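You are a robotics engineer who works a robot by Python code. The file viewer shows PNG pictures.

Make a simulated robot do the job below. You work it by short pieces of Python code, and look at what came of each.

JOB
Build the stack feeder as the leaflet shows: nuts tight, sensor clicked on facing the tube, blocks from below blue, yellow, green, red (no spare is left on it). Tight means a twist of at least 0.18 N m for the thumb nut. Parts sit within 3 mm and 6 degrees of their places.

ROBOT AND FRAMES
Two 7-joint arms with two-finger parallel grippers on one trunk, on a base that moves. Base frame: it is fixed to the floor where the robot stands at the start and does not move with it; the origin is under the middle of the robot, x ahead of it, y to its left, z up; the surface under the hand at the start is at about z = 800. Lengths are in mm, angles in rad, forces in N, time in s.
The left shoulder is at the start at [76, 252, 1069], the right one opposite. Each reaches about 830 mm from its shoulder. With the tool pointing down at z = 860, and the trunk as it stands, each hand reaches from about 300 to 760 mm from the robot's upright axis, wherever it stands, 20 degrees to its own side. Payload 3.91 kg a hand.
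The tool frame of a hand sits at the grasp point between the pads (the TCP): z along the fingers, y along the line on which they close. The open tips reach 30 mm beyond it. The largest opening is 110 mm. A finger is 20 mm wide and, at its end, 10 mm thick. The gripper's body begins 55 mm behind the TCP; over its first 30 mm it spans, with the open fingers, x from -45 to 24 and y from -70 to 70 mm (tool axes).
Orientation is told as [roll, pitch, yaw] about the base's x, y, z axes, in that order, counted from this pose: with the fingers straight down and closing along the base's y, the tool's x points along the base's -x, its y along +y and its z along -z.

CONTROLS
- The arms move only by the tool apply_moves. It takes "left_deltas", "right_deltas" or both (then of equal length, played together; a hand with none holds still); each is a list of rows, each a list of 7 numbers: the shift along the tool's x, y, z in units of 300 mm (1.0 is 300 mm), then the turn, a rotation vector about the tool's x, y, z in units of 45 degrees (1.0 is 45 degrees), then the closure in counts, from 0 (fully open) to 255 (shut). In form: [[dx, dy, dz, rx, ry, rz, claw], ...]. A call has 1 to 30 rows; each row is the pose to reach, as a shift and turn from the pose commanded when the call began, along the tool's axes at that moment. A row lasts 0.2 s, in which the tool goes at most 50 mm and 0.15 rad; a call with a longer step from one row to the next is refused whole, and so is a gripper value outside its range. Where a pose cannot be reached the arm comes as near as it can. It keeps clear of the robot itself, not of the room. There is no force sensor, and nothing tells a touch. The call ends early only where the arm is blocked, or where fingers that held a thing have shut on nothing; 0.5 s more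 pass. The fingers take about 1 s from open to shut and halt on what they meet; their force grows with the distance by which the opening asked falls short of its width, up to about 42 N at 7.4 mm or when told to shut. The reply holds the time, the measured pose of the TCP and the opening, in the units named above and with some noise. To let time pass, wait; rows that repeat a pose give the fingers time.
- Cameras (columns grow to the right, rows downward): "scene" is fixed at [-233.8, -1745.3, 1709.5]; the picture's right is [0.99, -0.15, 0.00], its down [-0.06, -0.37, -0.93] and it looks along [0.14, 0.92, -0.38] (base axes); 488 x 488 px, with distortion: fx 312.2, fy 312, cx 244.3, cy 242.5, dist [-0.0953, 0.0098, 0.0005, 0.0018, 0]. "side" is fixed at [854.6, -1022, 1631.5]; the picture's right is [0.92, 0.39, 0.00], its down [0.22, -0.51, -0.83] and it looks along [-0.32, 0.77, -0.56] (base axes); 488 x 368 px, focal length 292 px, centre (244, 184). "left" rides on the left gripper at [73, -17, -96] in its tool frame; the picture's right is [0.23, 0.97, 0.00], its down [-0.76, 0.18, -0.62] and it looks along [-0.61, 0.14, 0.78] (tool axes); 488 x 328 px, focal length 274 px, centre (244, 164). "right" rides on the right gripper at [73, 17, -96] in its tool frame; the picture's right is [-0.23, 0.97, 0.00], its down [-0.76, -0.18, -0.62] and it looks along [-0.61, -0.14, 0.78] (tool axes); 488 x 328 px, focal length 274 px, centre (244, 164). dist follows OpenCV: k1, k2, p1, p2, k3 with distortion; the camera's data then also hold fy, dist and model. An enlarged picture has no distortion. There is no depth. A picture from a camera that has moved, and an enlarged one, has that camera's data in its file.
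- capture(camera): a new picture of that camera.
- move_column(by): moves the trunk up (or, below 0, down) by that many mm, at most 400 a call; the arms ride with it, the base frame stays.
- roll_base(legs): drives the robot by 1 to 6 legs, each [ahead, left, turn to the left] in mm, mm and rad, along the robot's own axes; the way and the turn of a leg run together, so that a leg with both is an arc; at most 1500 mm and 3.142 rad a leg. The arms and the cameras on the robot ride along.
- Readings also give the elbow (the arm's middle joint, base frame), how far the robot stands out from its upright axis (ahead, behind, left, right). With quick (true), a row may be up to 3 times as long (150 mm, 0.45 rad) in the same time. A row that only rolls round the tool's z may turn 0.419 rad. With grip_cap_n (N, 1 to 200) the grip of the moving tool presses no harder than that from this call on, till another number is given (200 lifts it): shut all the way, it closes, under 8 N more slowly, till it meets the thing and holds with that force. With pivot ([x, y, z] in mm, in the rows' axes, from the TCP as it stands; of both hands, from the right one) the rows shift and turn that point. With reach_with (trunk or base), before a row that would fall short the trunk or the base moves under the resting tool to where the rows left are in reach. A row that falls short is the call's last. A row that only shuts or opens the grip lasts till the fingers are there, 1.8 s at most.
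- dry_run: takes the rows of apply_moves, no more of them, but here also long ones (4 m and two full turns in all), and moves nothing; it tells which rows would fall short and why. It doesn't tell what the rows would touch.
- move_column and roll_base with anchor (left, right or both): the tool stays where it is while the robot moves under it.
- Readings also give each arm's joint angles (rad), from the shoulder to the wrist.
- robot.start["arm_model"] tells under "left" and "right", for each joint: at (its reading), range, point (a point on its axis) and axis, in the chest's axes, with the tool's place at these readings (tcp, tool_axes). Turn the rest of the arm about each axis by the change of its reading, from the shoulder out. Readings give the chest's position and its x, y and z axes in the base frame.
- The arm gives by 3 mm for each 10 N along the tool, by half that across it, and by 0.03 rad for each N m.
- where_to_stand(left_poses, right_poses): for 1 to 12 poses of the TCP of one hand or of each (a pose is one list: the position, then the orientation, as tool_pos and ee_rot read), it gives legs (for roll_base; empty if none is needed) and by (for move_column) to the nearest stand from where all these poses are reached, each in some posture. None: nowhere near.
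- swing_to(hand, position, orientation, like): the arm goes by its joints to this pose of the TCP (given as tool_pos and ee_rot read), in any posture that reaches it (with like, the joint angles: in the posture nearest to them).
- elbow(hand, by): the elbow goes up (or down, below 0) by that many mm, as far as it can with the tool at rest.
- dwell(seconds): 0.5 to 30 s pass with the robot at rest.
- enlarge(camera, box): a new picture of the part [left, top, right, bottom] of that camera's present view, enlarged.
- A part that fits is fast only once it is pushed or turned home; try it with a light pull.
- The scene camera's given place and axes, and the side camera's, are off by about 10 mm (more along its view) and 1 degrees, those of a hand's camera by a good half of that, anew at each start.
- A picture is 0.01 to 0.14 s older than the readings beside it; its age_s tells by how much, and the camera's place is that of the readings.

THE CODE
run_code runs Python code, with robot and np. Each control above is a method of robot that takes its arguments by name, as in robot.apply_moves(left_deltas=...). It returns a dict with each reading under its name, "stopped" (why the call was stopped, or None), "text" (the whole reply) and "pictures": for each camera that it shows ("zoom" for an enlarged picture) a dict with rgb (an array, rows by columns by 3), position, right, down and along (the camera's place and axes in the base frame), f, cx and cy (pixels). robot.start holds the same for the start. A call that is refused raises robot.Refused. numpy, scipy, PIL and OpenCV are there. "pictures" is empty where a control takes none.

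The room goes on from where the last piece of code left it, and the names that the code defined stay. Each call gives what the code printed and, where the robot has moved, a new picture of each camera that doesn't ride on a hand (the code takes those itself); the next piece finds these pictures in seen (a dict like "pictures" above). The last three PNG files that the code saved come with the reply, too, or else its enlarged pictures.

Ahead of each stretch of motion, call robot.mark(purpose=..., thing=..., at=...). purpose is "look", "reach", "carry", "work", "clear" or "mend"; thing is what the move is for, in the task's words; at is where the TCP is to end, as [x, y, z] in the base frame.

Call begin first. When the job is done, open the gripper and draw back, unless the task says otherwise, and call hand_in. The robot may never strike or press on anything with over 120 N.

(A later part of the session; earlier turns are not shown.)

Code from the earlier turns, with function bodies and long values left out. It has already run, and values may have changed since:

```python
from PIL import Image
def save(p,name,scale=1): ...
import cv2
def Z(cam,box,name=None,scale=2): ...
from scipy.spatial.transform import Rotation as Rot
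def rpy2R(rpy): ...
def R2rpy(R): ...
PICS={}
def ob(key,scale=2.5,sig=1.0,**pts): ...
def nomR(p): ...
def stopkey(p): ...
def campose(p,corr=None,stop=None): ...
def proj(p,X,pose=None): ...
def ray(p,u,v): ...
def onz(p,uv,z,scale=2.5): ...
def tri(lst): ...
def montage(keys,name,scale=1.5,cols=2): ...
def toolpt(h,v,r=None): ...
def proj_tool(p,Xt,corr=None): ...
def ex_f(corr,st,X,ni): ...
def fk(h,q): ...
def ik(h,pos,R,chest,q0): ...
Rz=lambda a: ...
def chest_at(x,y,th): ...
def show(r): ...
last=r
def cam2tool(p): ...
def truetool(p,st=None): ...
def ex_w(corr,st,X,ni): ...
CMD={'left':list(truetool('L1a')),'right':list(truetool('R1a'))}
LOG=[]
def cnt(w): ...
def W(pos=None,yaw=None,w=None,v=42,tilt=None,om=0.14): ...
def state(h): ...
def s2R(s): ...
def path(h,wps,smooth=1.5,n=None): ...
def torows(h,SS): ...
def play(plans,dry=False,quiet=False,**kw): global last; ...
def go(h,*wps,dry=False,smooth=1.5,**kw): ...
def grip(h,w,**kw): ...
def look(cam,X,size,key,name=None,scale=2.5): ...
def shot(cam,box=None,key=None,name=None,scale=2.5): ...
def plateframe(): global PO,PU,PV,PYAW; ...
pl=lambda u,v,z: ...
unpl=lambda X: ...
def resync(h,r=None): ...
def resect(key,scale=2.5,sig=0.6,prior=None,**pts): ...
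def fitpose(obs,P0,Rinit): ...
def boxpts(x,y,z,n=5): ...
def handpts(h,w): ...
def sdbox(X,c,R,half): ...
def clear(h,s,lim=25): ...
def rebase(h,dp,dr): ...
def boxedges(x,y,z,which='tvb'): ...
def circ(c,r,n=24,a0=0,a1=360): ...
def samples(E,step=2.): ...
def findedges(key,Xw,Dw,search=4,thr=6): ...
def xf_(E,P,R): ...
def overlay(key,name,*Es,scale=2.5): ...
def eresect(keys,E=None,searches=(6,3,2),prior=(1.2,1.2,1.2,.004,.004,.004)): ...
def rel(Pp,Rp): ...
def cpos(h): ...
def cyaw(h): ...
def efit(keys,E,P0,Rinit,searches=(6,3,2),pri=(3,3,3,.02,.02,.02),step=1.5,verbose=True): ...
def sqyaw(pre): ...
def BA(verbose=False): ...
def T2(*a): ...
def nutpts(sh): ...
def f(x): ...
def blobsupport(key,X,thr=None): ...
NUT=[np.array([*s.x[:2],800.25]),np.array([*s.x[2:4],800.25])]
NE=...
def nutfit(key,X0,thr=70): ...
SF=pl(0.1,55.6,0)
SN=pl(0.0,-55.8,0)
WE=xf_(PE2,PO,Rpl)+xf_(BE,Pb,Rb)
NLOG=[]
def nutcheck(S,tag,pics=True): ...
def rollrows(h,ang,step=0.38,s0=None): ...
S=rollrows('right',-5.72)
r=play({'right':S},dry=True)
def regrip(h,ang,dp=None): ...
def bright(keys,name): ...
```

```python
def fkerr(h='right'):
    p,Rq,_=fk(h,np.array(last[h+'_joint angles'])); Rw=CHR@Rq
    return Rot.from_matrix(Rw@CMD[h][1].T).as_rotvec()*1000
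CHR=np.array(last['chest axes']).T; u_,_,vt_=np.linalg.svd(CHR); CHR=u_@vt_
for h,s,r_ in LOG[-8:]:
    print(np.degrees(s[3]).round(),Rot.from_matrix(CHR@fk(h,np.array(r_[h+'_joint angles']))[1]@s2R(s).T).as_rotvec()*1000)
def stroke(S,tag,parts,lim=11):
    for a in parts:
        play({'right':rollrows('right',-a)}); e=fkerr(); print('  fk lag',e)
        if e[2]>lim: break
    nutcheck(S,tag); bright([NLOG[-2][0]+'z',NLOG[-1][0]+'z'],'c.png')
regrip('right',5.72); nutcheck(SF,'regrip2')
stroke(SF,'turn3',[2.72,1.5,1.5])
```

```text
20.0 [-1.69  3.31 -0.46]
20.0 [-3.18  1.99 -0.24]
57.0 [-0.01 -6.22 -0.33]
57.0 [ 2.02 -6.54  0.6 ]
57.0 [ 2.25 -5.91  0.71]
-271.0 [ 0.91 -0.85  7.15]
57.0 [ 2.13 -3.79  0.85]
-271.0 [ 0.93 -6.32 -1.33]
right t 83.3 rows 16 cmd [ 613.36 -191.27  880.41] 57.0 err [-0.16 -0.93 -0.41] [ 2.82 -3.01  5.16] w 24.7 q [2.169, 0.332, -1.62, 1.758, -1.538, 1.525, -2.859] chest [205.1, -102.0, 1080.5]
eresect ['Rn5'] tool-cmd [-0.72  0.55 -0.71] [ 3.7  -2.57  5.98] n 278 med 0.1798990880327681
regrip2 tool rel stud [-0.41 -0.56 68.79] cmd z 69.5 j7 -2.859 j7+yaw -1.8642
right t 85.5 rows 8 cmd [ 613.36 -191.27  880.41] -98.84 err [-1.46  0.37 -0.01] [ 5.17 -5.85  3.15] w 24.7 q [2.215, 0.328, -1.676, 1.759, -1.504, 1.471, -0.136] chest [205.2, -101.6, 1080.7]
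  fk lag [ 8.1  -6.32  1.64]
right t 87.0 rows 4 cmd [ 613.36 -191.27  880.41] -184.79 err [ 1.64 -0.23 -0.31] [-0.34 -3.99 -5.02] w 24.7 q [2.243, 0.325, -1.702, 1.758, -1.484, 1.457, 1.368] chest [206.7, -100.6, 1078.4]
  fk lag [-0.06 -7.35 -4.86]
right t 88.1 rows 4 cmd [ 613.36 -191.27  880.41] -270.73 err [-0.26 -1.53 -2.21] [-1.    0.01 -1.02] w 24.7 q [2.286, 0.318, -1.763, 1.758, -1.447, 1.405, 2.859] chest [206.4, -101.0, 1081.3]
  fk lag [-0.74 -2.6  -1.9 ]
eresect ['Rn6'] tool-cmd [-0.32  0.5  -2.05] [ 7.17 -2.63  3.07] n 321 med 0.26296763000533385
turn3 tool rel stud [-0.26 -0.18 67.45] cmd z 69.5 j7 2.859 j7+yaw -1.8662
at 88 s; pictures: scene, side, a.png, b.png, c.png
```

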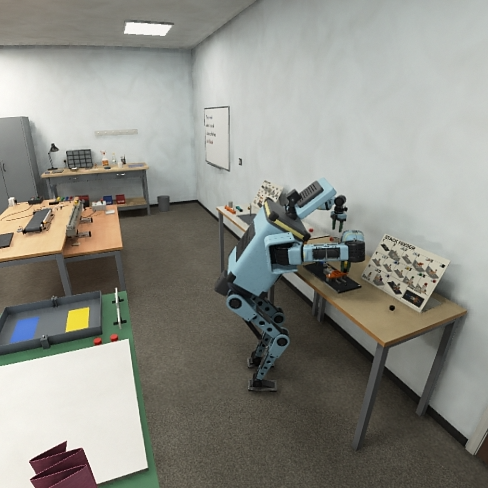

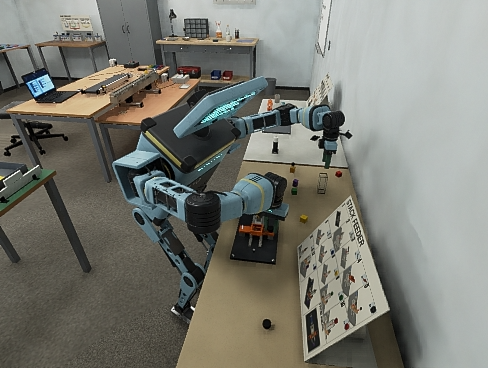

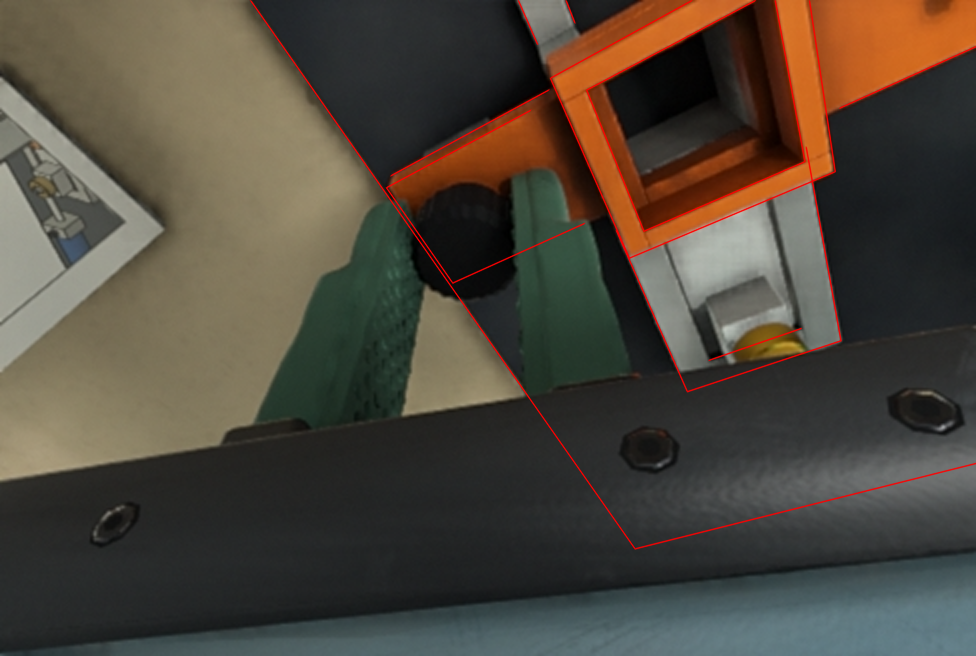

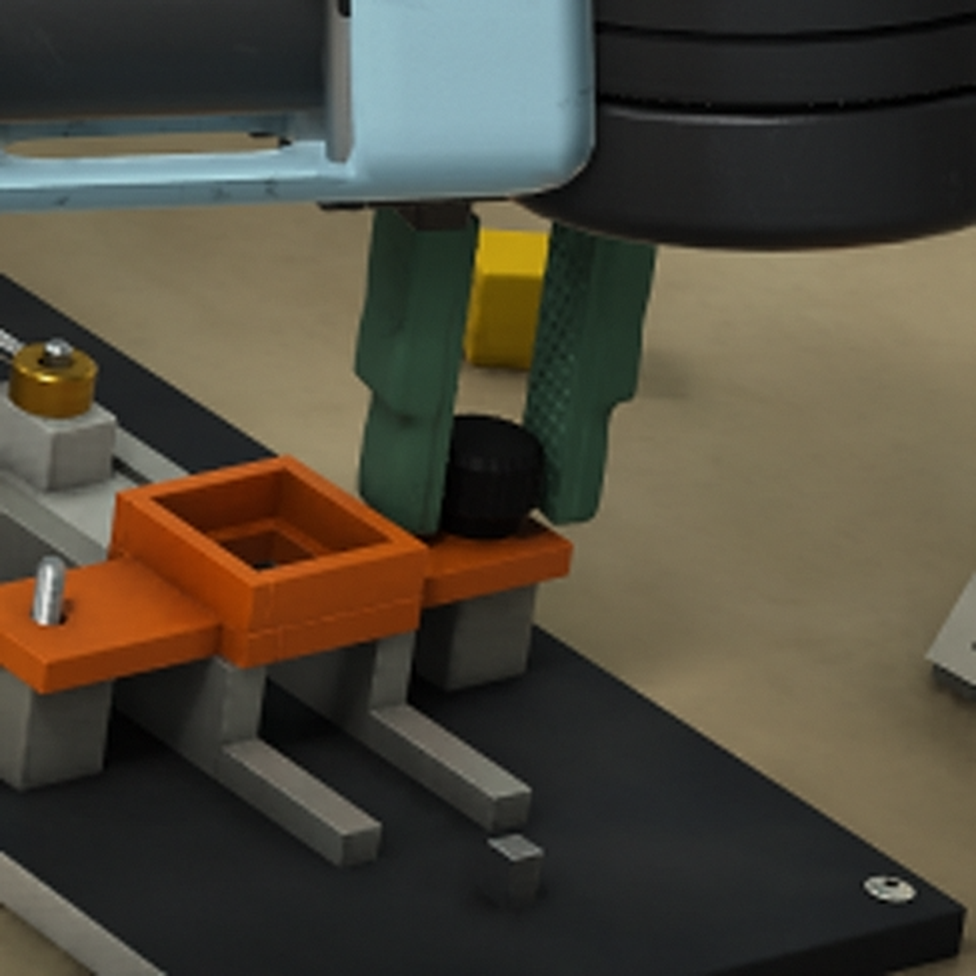

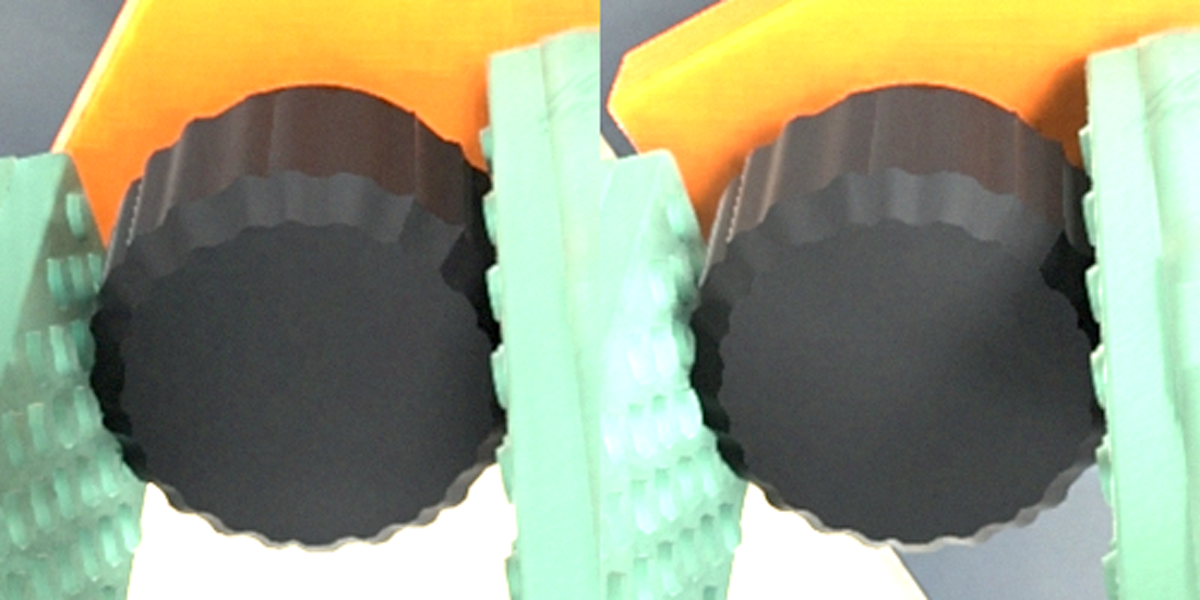

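```python
regrip('right',5.72); nutcheck(SF,'regrip3')
stroke(SF,'turn4',[2.28,1.14,1.14,1.14])
```

```text
right t 92.8 rows 16 cmd [ 613.36 -191.27  880.41] 57.0 err [ 0.44 -0.93 -0.01] [ 4.2  -2.72  3.16] w 25.0 q [2.175, 0.333, -1.621, 1.759, -1.534, 1.524, -2.854] chest [206.1, -101.4, 1079.1]
eresect ['Rn7'] tool-cmd [-0.64  0.54  0.34] [ 2.35 -3.32  1.91] n 285 med 0.20202116385072402
regrip3 tool rel stud [-0.38 -0.49 69.84] cmd z 69.5 j7 -2.854 j7+yaw -1.8592
right t 94.8 rows 6 cmd [ 613.36 -191.27  880.41] -73.63 err [-0.96  0.07  1.09] [-2.72 -4.96 -3.83] w 24.2 q [2.21, 0.326, -1.66, 1.759, -1.51, 1.496, -0.569] chest [206.7, -102.3, 1078.5]
  fk lag [-2.79 -7.21 -1.64]
right t 96.0 rows 3 cmd [ 613.36 -191.27  880.41] -138.95 err [-1.26 -1.53  0.09] [ 1.32 -1.5   8.16] w 25.1 q [2.22, 0.33, -1.681, 1.761, -1.496, 1.475, 0.557] chest [206.1, -103.0, 1079.9]
  fk lag [ 1.5  -0.05  7.44]
right t 97.1 rows 3 cmd [ 613.36 -191.27  880.41] -204.27 err [ 0.64 -1.83  1.09] [ 2.51 -6.61  2.99] w 24.7 q [2.255, 0.325, -1.721, 1.761, -1.475, 1.436, 1.7] chest [206.4, -102.8, 1080.1]
  fk lag [ 3.9  -7.75  2.9 ]
right t 98.2 rows 3 cmd [ 613.36 -191.27  880.41] -269.59 err [-0.36 -1.83  0.39] [-2.95 -4.04 10.98] w 24.8 q [2.29, 0.318, -1.758, 1.756, -1.443, 1.41, 2.824] chest [206.4, -103.3, 1079.5]
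  fk lag [-0.38 -3.91 11.25]
eresect ['Rn8'] tool-cmd [-0.39 -0.45  0.16] [ 6.1  -2.97 14.76] n 339 med 0.2460346916664372
turn4 tool rel stud [ 0.63 -0.49 69.66] cmd z 69.5 j7 2.824 j7+yaw -1.8812
at 98 s; pictures: scene, side, a.png, b.png, c.png
```

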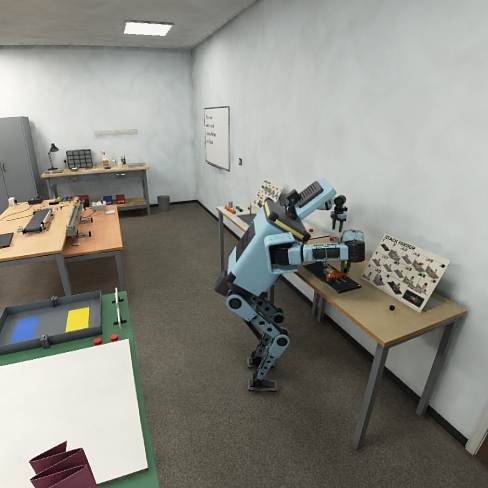

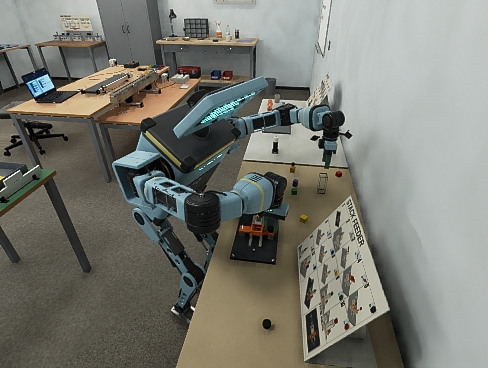

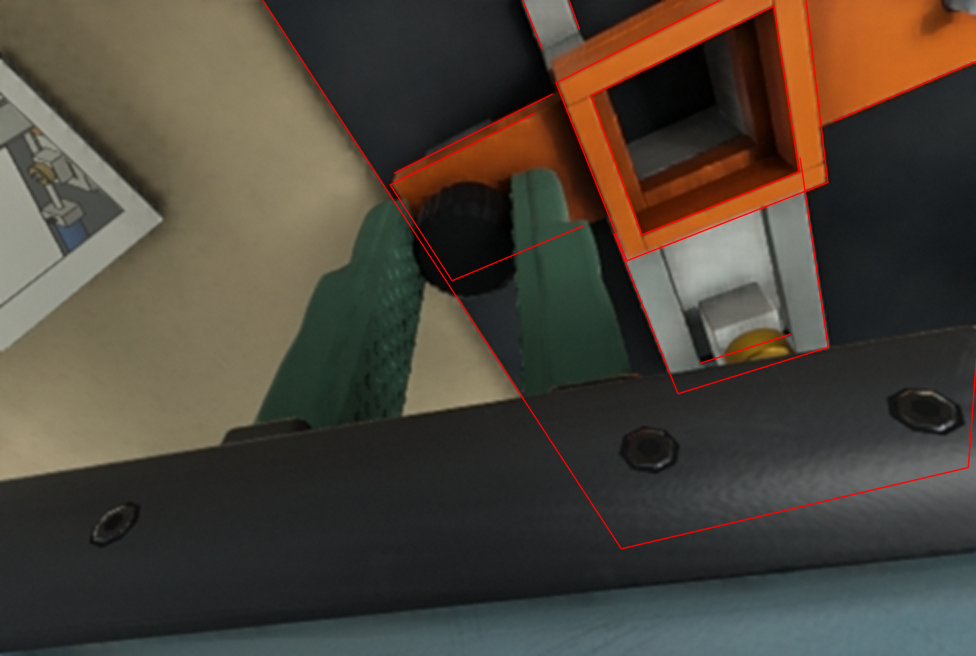

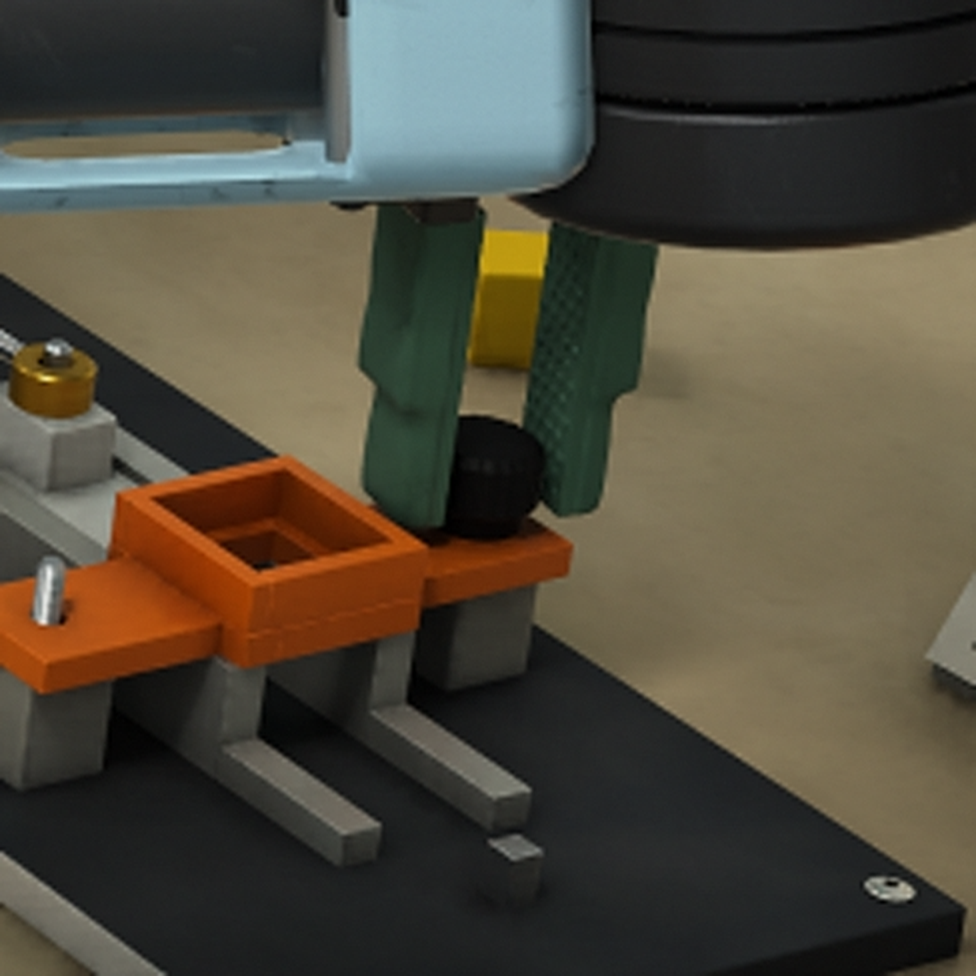

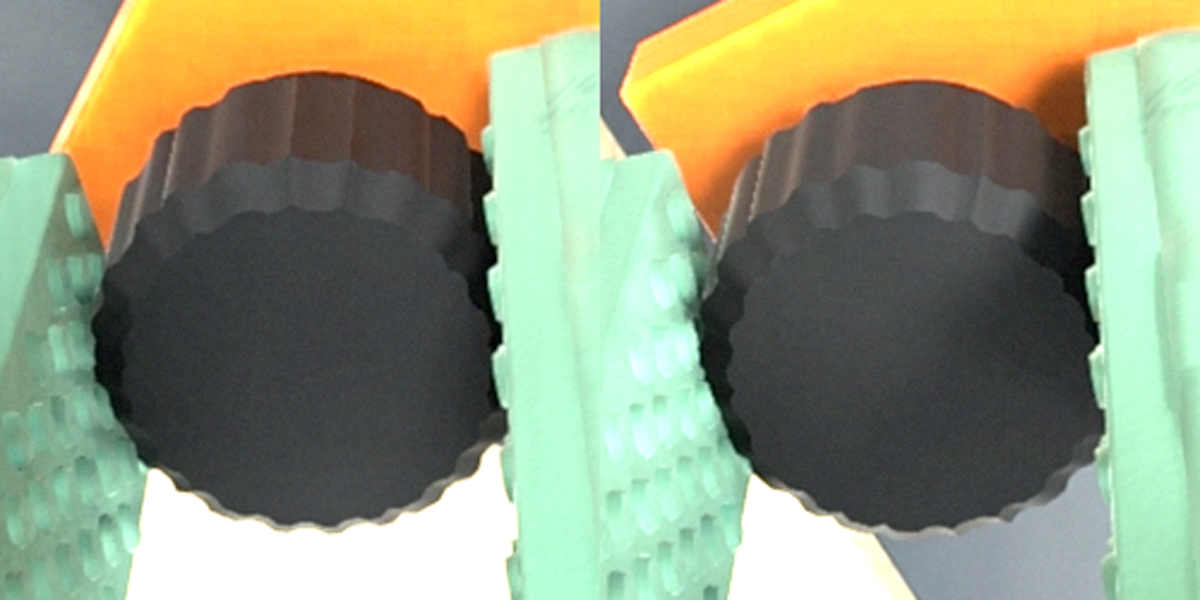

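```python
def regrip(h,ang,**kw):
    s=state(h); s[6]=32; S=[s[None].copy()]
    U=rollrows(h,ang,0.41,s); S.append(U); s=U[-1].copy()
    s[6]=0; S.append(s[None].copy()); return play({h:np.vstack(S)},**kw)
regrip('right',0.8,grip_cap_n=200); nutcheck(SF,'regrip4'); print(fkerr())
play({'right':rollrows('right',-0.66,0.22)}); print(fkerr()); nutcheck(SF,'final'); bright([NLOG[-2][0]+'z',NLOG[-1][0]+'z'],'d.png')
robot.mark(purpose='clear',thing='thumb nut',at=(cpos('right')+[0,0,30]).tolist())
grip('right',36); print(fkerr()); nutcheck(SF,'released',False)
print('spring back',Rot.from_matrix(NLOG[-1][3]@NLOG[-2][3].T).as_rotvec()*1000)
```

```text
right t 99.9 rows 4 cmd [ 613.36 -191.27  880.41] -223.75 err [-0.66 -1.33  0.39] [0.   0.   1.98] w 25.1 q [2.253, 0.323, -1.717, 1.758, -1.471, 1.443, 2.039] chest [206.5, -102.7, 1079.5]
eresect ['Rn9'] tool-cmd [-0.35  1.06 -0.61] [1.71 3.65 5.09] n 336 med 0.2044778533674332
regrip4 tool rel stud [-0.82 -0.07 68.89] cmd z 69.5 j7 2.039 j7+yaw -1.8662
[ 2.09 -2.16  2.88]
right t 101.1 rows 3 cmd [ 613.36 -191.27  880.41] -261.56 err [-0.16 -2.63 -0.21] [ 2.43 -2.66 11.97] w 25.1 q [2.271, 0.321, -1.745, 1.756, -1.459, 1.415, 2.684] chest [205.6, -101.9, 1080.5]
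[ 4.82 -4.59 12.65]
eresect ['Rn10'] tool-cmd [-0.28  0.24 -0.42] [ 7.26 -2.25 16.48] n 386 med 0.27403568336249295
final tool rel stud [-0.   -0.21 69.08] cmd z 69.5 j7 2.684 j7+yaw -1.8812
right t 101.6 rows 1 cmd [ 613.36 -191.27  880.41] -261.56 err [-0.16 -2.73 -0.31] [ 1.58 -3.81  2.98] w 35.8 q [2.271, 0.321, -1.745, 1.756, -1.457, 1.415, 2.693] chest [205.7, -102.0, 1080.5]
[ 5.42 -2.68  3.35]
eresect ['Rn11'] tool-cmd [ 0.01 -0.06 -0.22] [ 2.02 -0.61  4.85] n 358 med 0.2665565021665488
released tool rel stud [ 0.36 -0.01 69.28] cmd z 69.5 j7 2.693 j7+yaw -1.8722
spring back [ -5.24   1.64 -11.63]
at 102 s; pictures: scene, side, b.png, c.png, d.png
```

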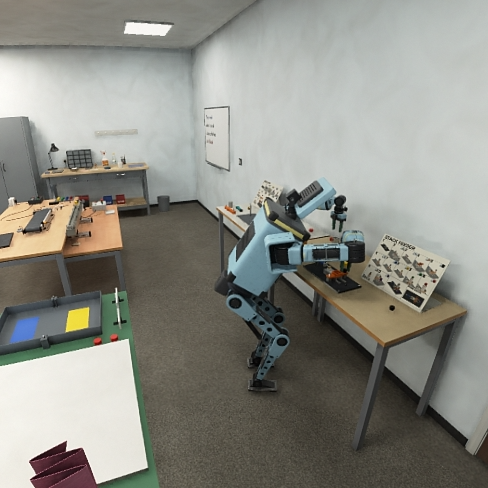

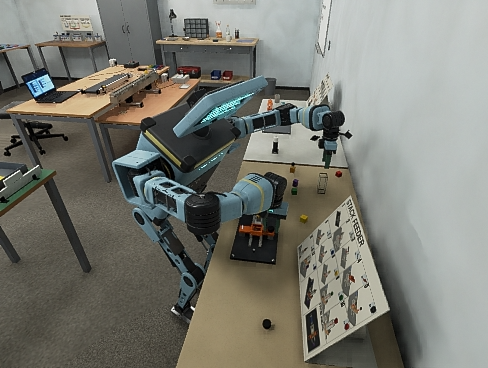

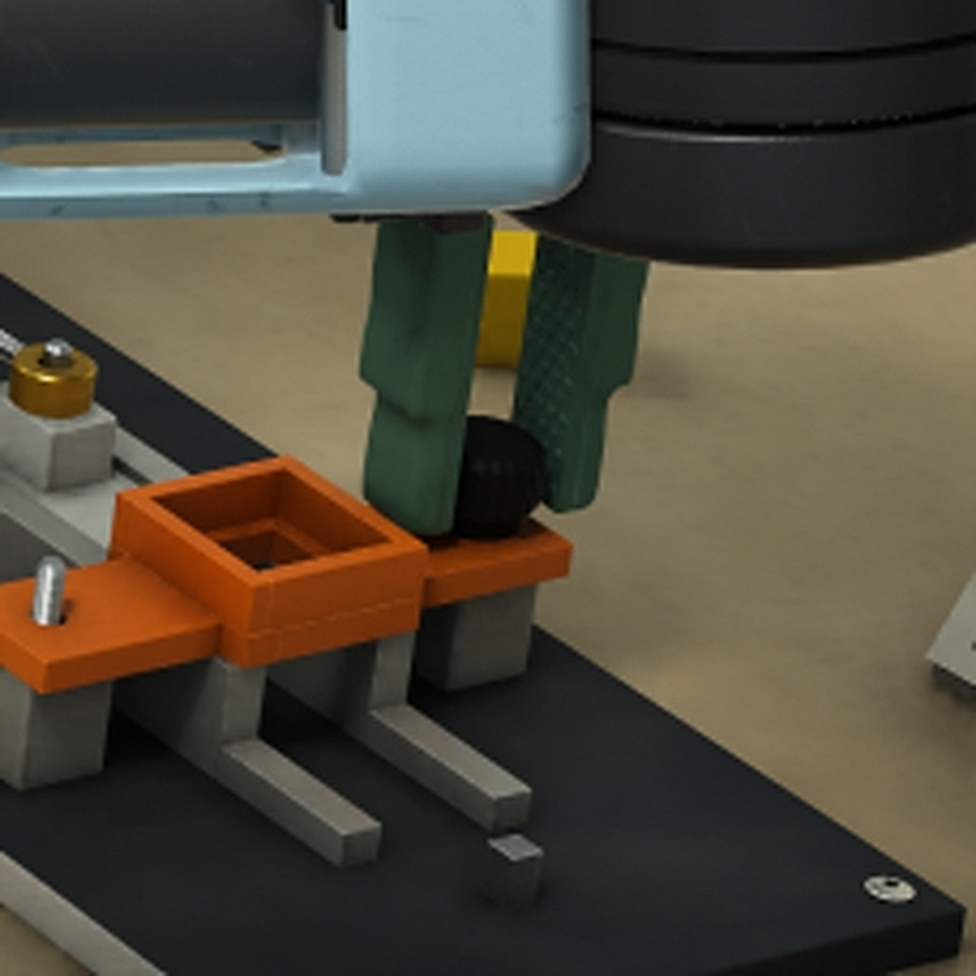

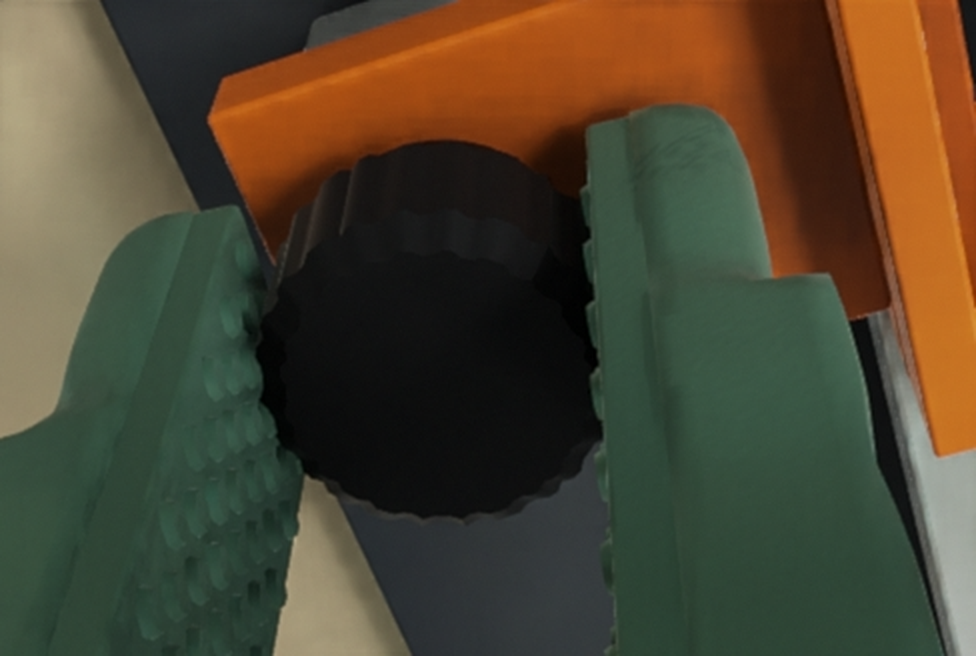

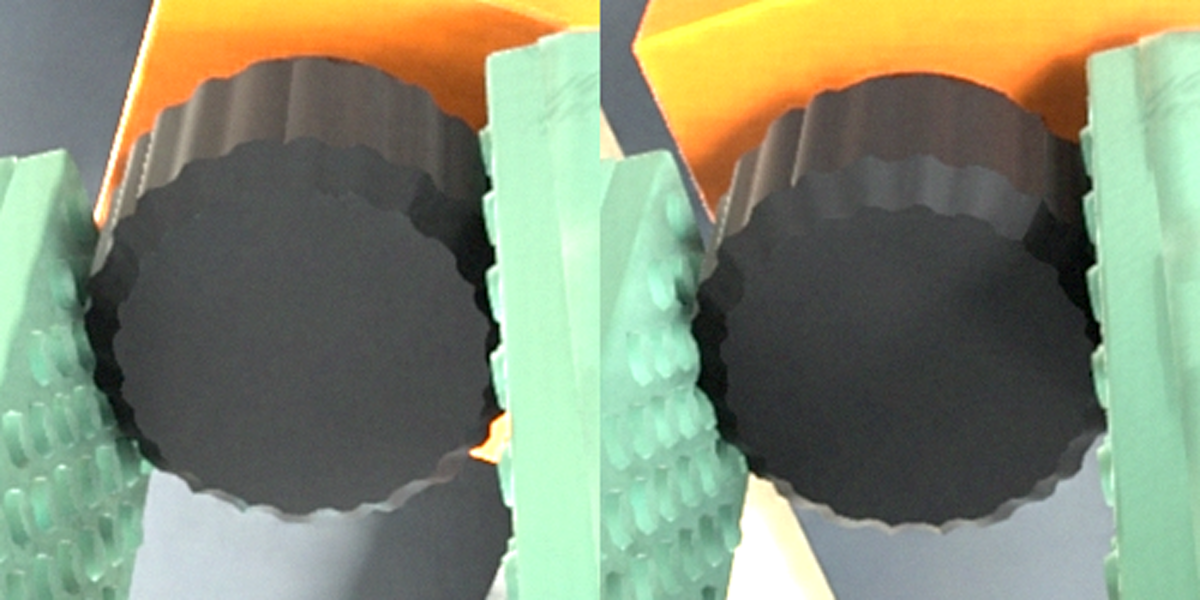

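```python
rebase('right',[-0.3,0.3,-0.3],[1.5,-2,1.5])
GN=NUT[1]+[0.2,0.3,33.4]; P0=cpos('right')
wp=[W(P0+[0,0,30],v=20),W(GN+[0,0,55],-108,42,tilt=[0,0],om=.145),W(GN,-100,v=18)]
for q in path('right',wp):
    c=[x for x in clear('right',q,25) if x[1]=='leaf']
    if c: print(c)
r=go('right',*wp,dry=True)
if 'every row' in r['text']:
    robot.mark(purpose='reach',thing='thumb nut',at=GN.tolist())
    go('right',*wp)
    look('right',NUT[1]+[0,0,9],150,'R17z')
    X=nutfit('R17z',NUT[1]); P,R=truetool('R17z'); print(R.T@(X+[0,0,11]-P),X-P,PICS['R17z']['given'][0]-P)
    overlay('R17z','b.png',[],xf_(NE,X,np.eye(3)),scale=2)
    look('side',SF+[0,0,40],40,'S28'); overlay('S28','a.png',WE,xf_(NE,SF+[0,0,34.5],np.eye(3)))
```

```text
25 rows; dry: every row is in reach
right t 107.1 rows 25 cmd [ 720.4  -535.9   833.65] -100.0 err [ 0.2  -1.9   0.65] [ 1.16  0.81 -2.67] w 41.8 q [2.096, 0.747, -1.674, 1.166, -1.539, 1.449, -1.115] chest [205.7, -101.9, 1080.3]
nutfit [-0.86  0.3  -1.85] 0.4031300421231878
[-0.18 -1.04 22.4 ] [ -1.06   0.   -33.4 ] [ 1.62 -1.57 -0.76]
at 107 s; pictures: scene, side, b.png, a.png
```

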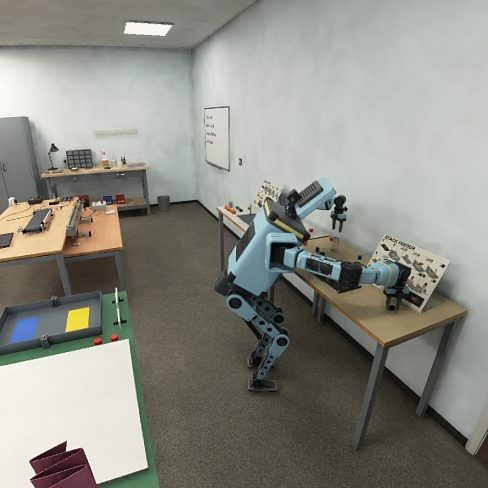

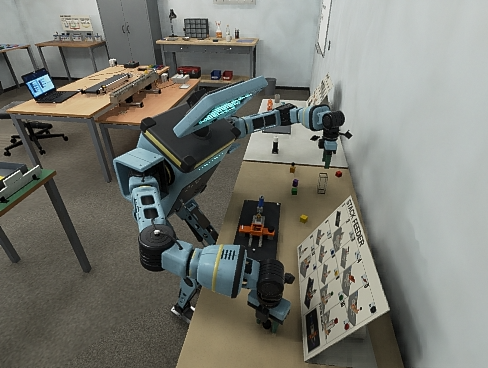

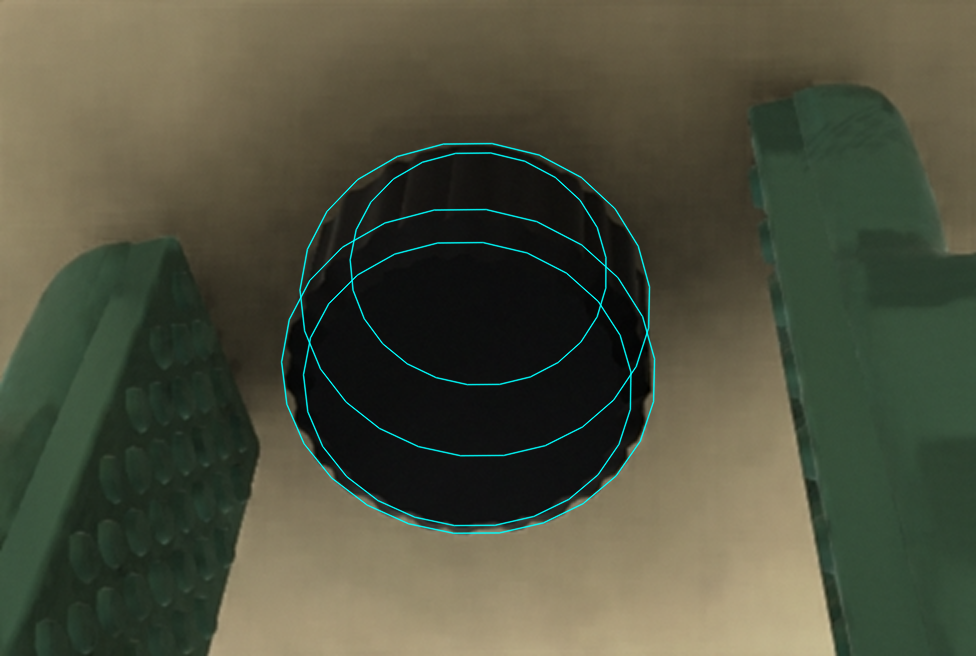

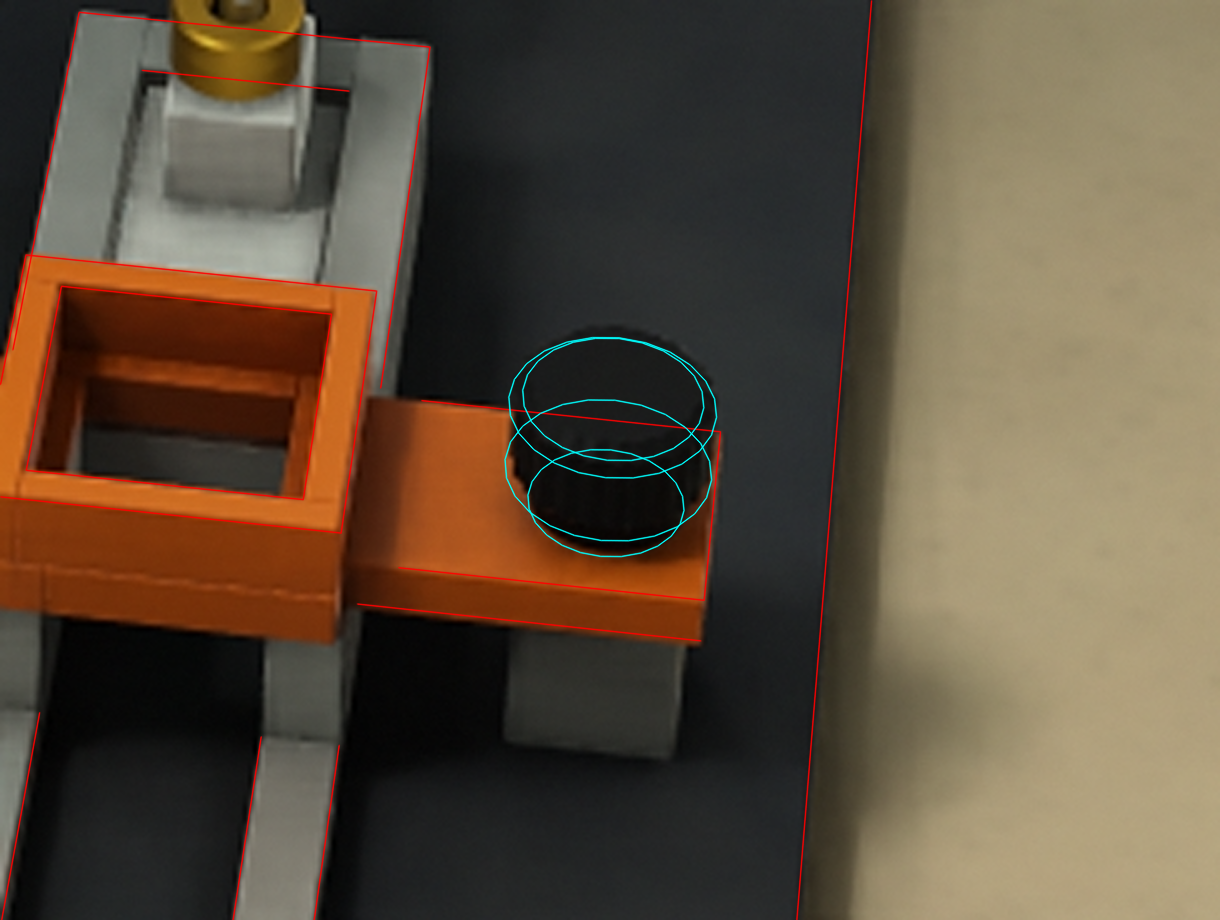

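```python
grip('right',0)
shot('right',[166,68,316,169],'R18z')
robot.mark(purpose='carry',thing='thumb nut',at=(SN+[0,0,72]).tolist())
wp=[W(GN+[0,0,35],-92,v=20),W(SN+[15,-35,108],50,om=.145),W(SN+[0,0,100],68),W(SN+[0,0,84],72,v=12)]
r=go('right',*wp,dry=True)
if 'every row' in r['text']:
    go('right',*wp)
    shot('right',None,'R19'); look('side',SN+[0,0,50],40,'S29'); look('scene',SN+[20,0,50],30,'C18'); shot('right',[166,68,316,169],'R19z')
    eresect(['R19'],WE); P,R=truetool('R19'); Xn=P+R@[-.2,0,33.3]; print(unpl(Xn))
    for k,n in (('R19','a.png'),('S29','b.png'),('C18','c.png')): overlay(k,n,WE+[(SN+[0,0,34],SN+[0,0,80])],xf_(NE,Xn,np.eye(3)))
```

```text
right t 107.6 rows 1 cmd [ 720.4  -535.9   833.65] -100.0 err [ 0.1  -2.    0.75] [ 1.16  0.81 -2.67] w 24.8 q [2.096, 0.747, -1.674, 1.168, -1.539, 1.449, -1.115] chest [205.8, -102.0, 1080.3]
24 rows; dry: every row is in reach
right t 112.9 rows 24 cmd [ 505.38 -218.66  894.91] 72.0 err [ 1.02 -1.24  2.09] [ 1.9  -0.62 -3.64] w 24.8 q [2.192, 0.494, -1.592, 2.194, -1.515, 1.543, -2.84] chest [204.0, -102.7, 1082.6]
eresect ['R19'] tool-cmd [0.81 0.32 0.47] [-1.29 -1.08 -1.26] n 385 med 0.14122672570309838
[ -0.22 -54.81  51.17]
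at 113 s; pictures: scene, side, a.png, b.png, c.png
```

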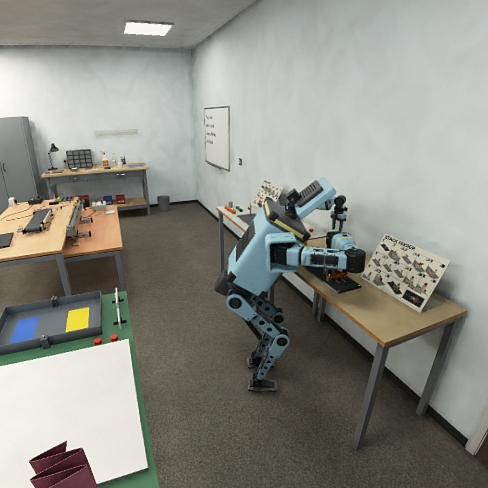

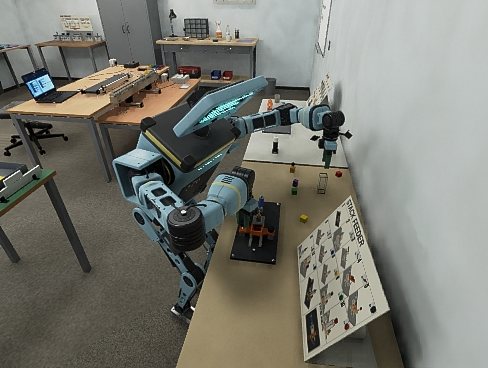

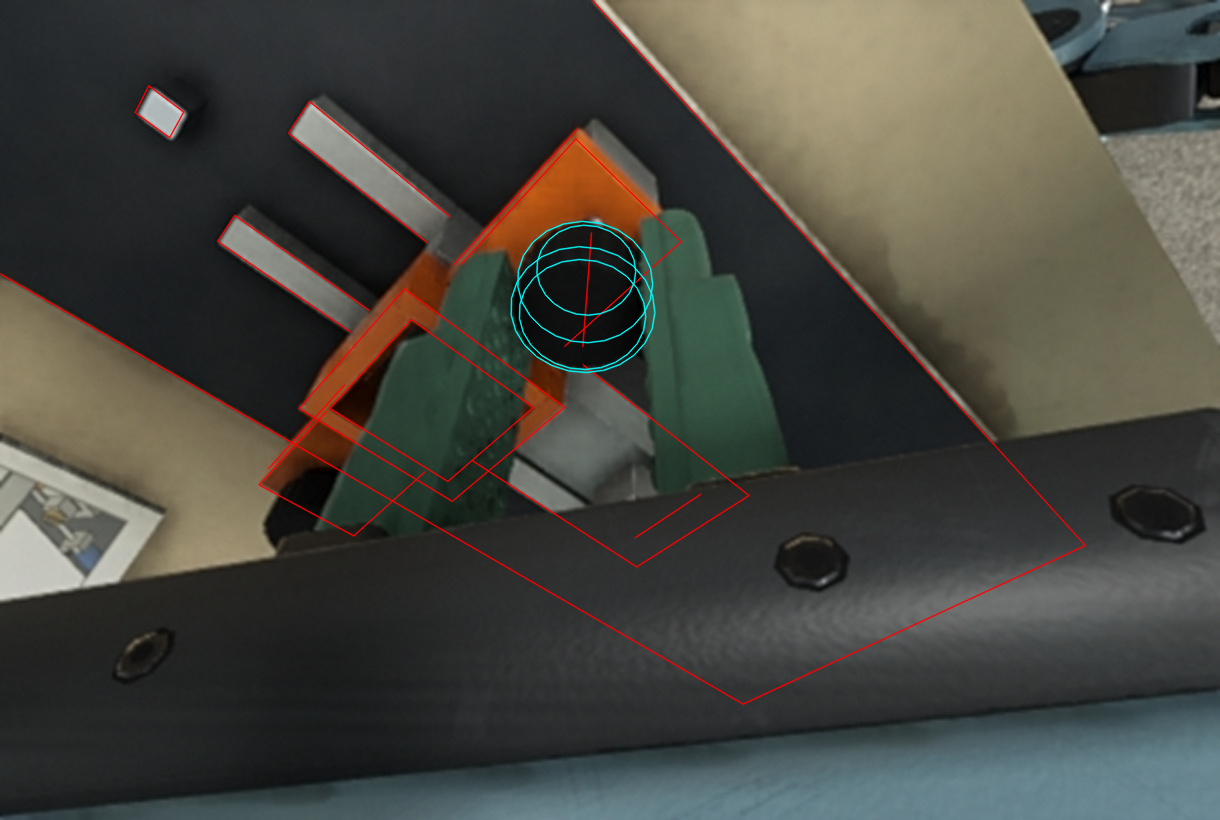

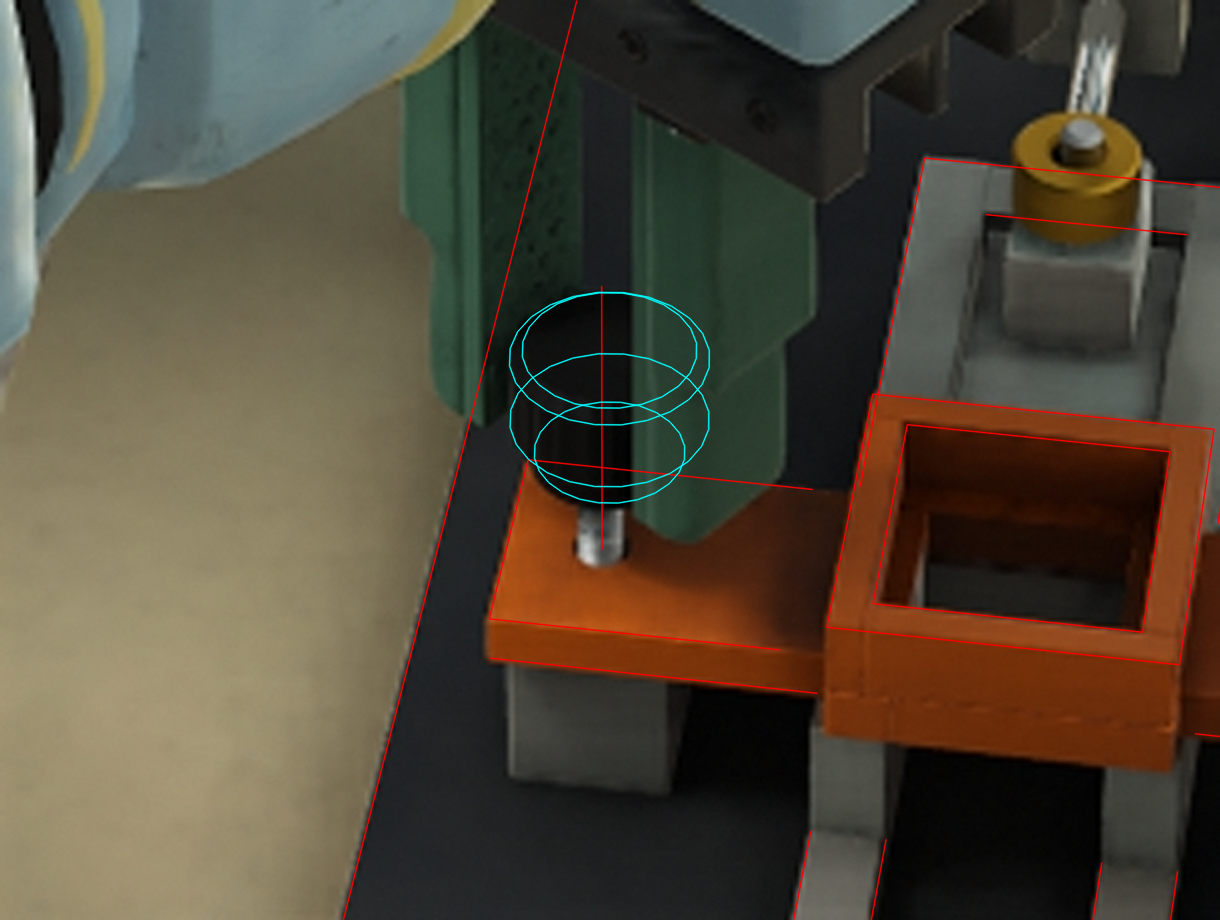

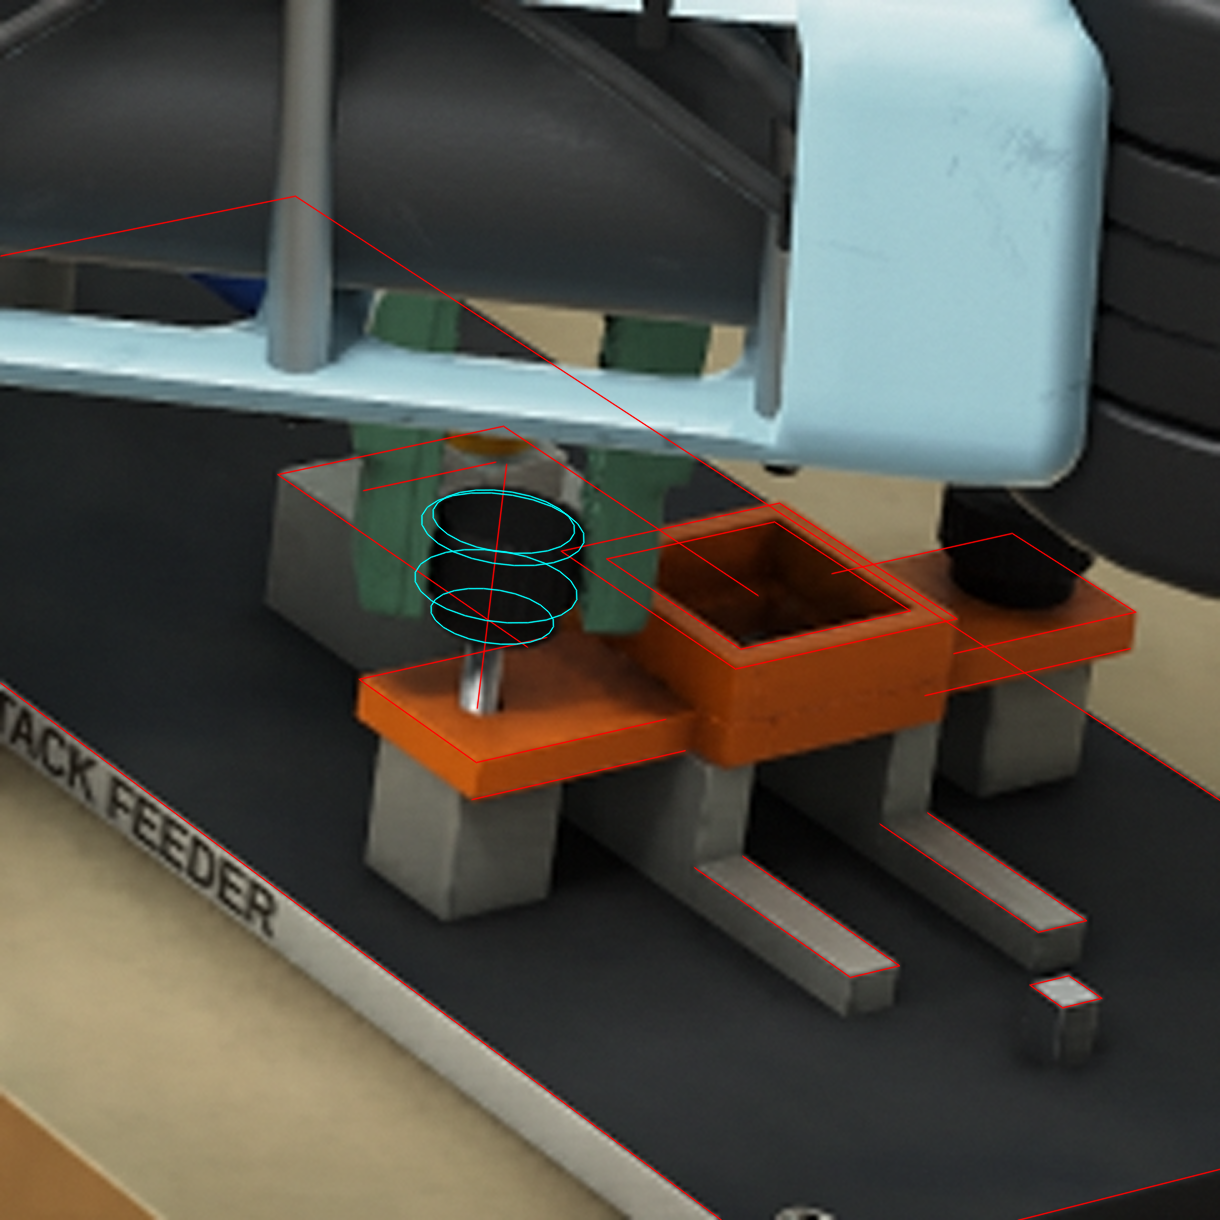

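```python
P0=cpos('right'); dl=PU*.1-PV*1.0
go('right',W(P0+dl+[0,0,-1.5],v=3),W(P0+dl+[0,0,-14.8],v=4))
P,R=nutcheck(SN,'down')
if 71<unpl(P)[2]<73.3:
    S=rollrows('right',-5.72); r=play({'right':S},dry=True)
    if 'every row' in r['text']:
        robot.mark(purpose='work',thing='thumb nut',at=cpos('right').tolist())
        play({'right':S}); print(fkerr()); nutcheck(SN,'turn1'); bright([NLOG[-2][0]+'z',NLOG[-1][0]+'z'],'c.png')
```

```text
right t 114.1 rows 6 cmd [ 504.44 -219.01  880.11] 72.0 err [-0.64 -0.79  3.19] [ 3.49 -2.19 -1.64] w 24.7 q [2.168, 0.497, -1.609, 2.199, -1.552, 1.529, -2.836] chest [203.6, -102.4, 1082.7]
eresect ['Rn12'] tool-cmd [0.59 0.65 3.01] [ 2.4  -3.   -2.71] n 367 med 0.17745781631895022
down tool rel stud [-0.39 -0.27 72.21] cmd z 69.2 j7 -2.836 j7+yaw -1.5794
16 rows; dry: every row is in reach
right t 117.8 rows 16 cmd [ 504.44 -219.01  880.11] -255.73 err [ 1.56 -1.39  3.79] [-3.4   1.2   2.17] w 24.7 q [2.253, 0.487, -1.676, 2.199, -1.508, 1.47, 2.882] chest [205.8, -101.8, 1077.6]
[-1.9  -3.38  1.15]
eresect ['Rn13'] tool-cmd [0.57 0.54 2.09] [-1.1  -0.89  3.38] n 378 med 0.2327587389307864
turn1 tool rel stud [-0.28 -0.31 71.29] cmd z 69.2 j7 2.882 j7+yaw -1.5814
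at 118 s; pictures: scene, side, a.png, b.png, c.png
```

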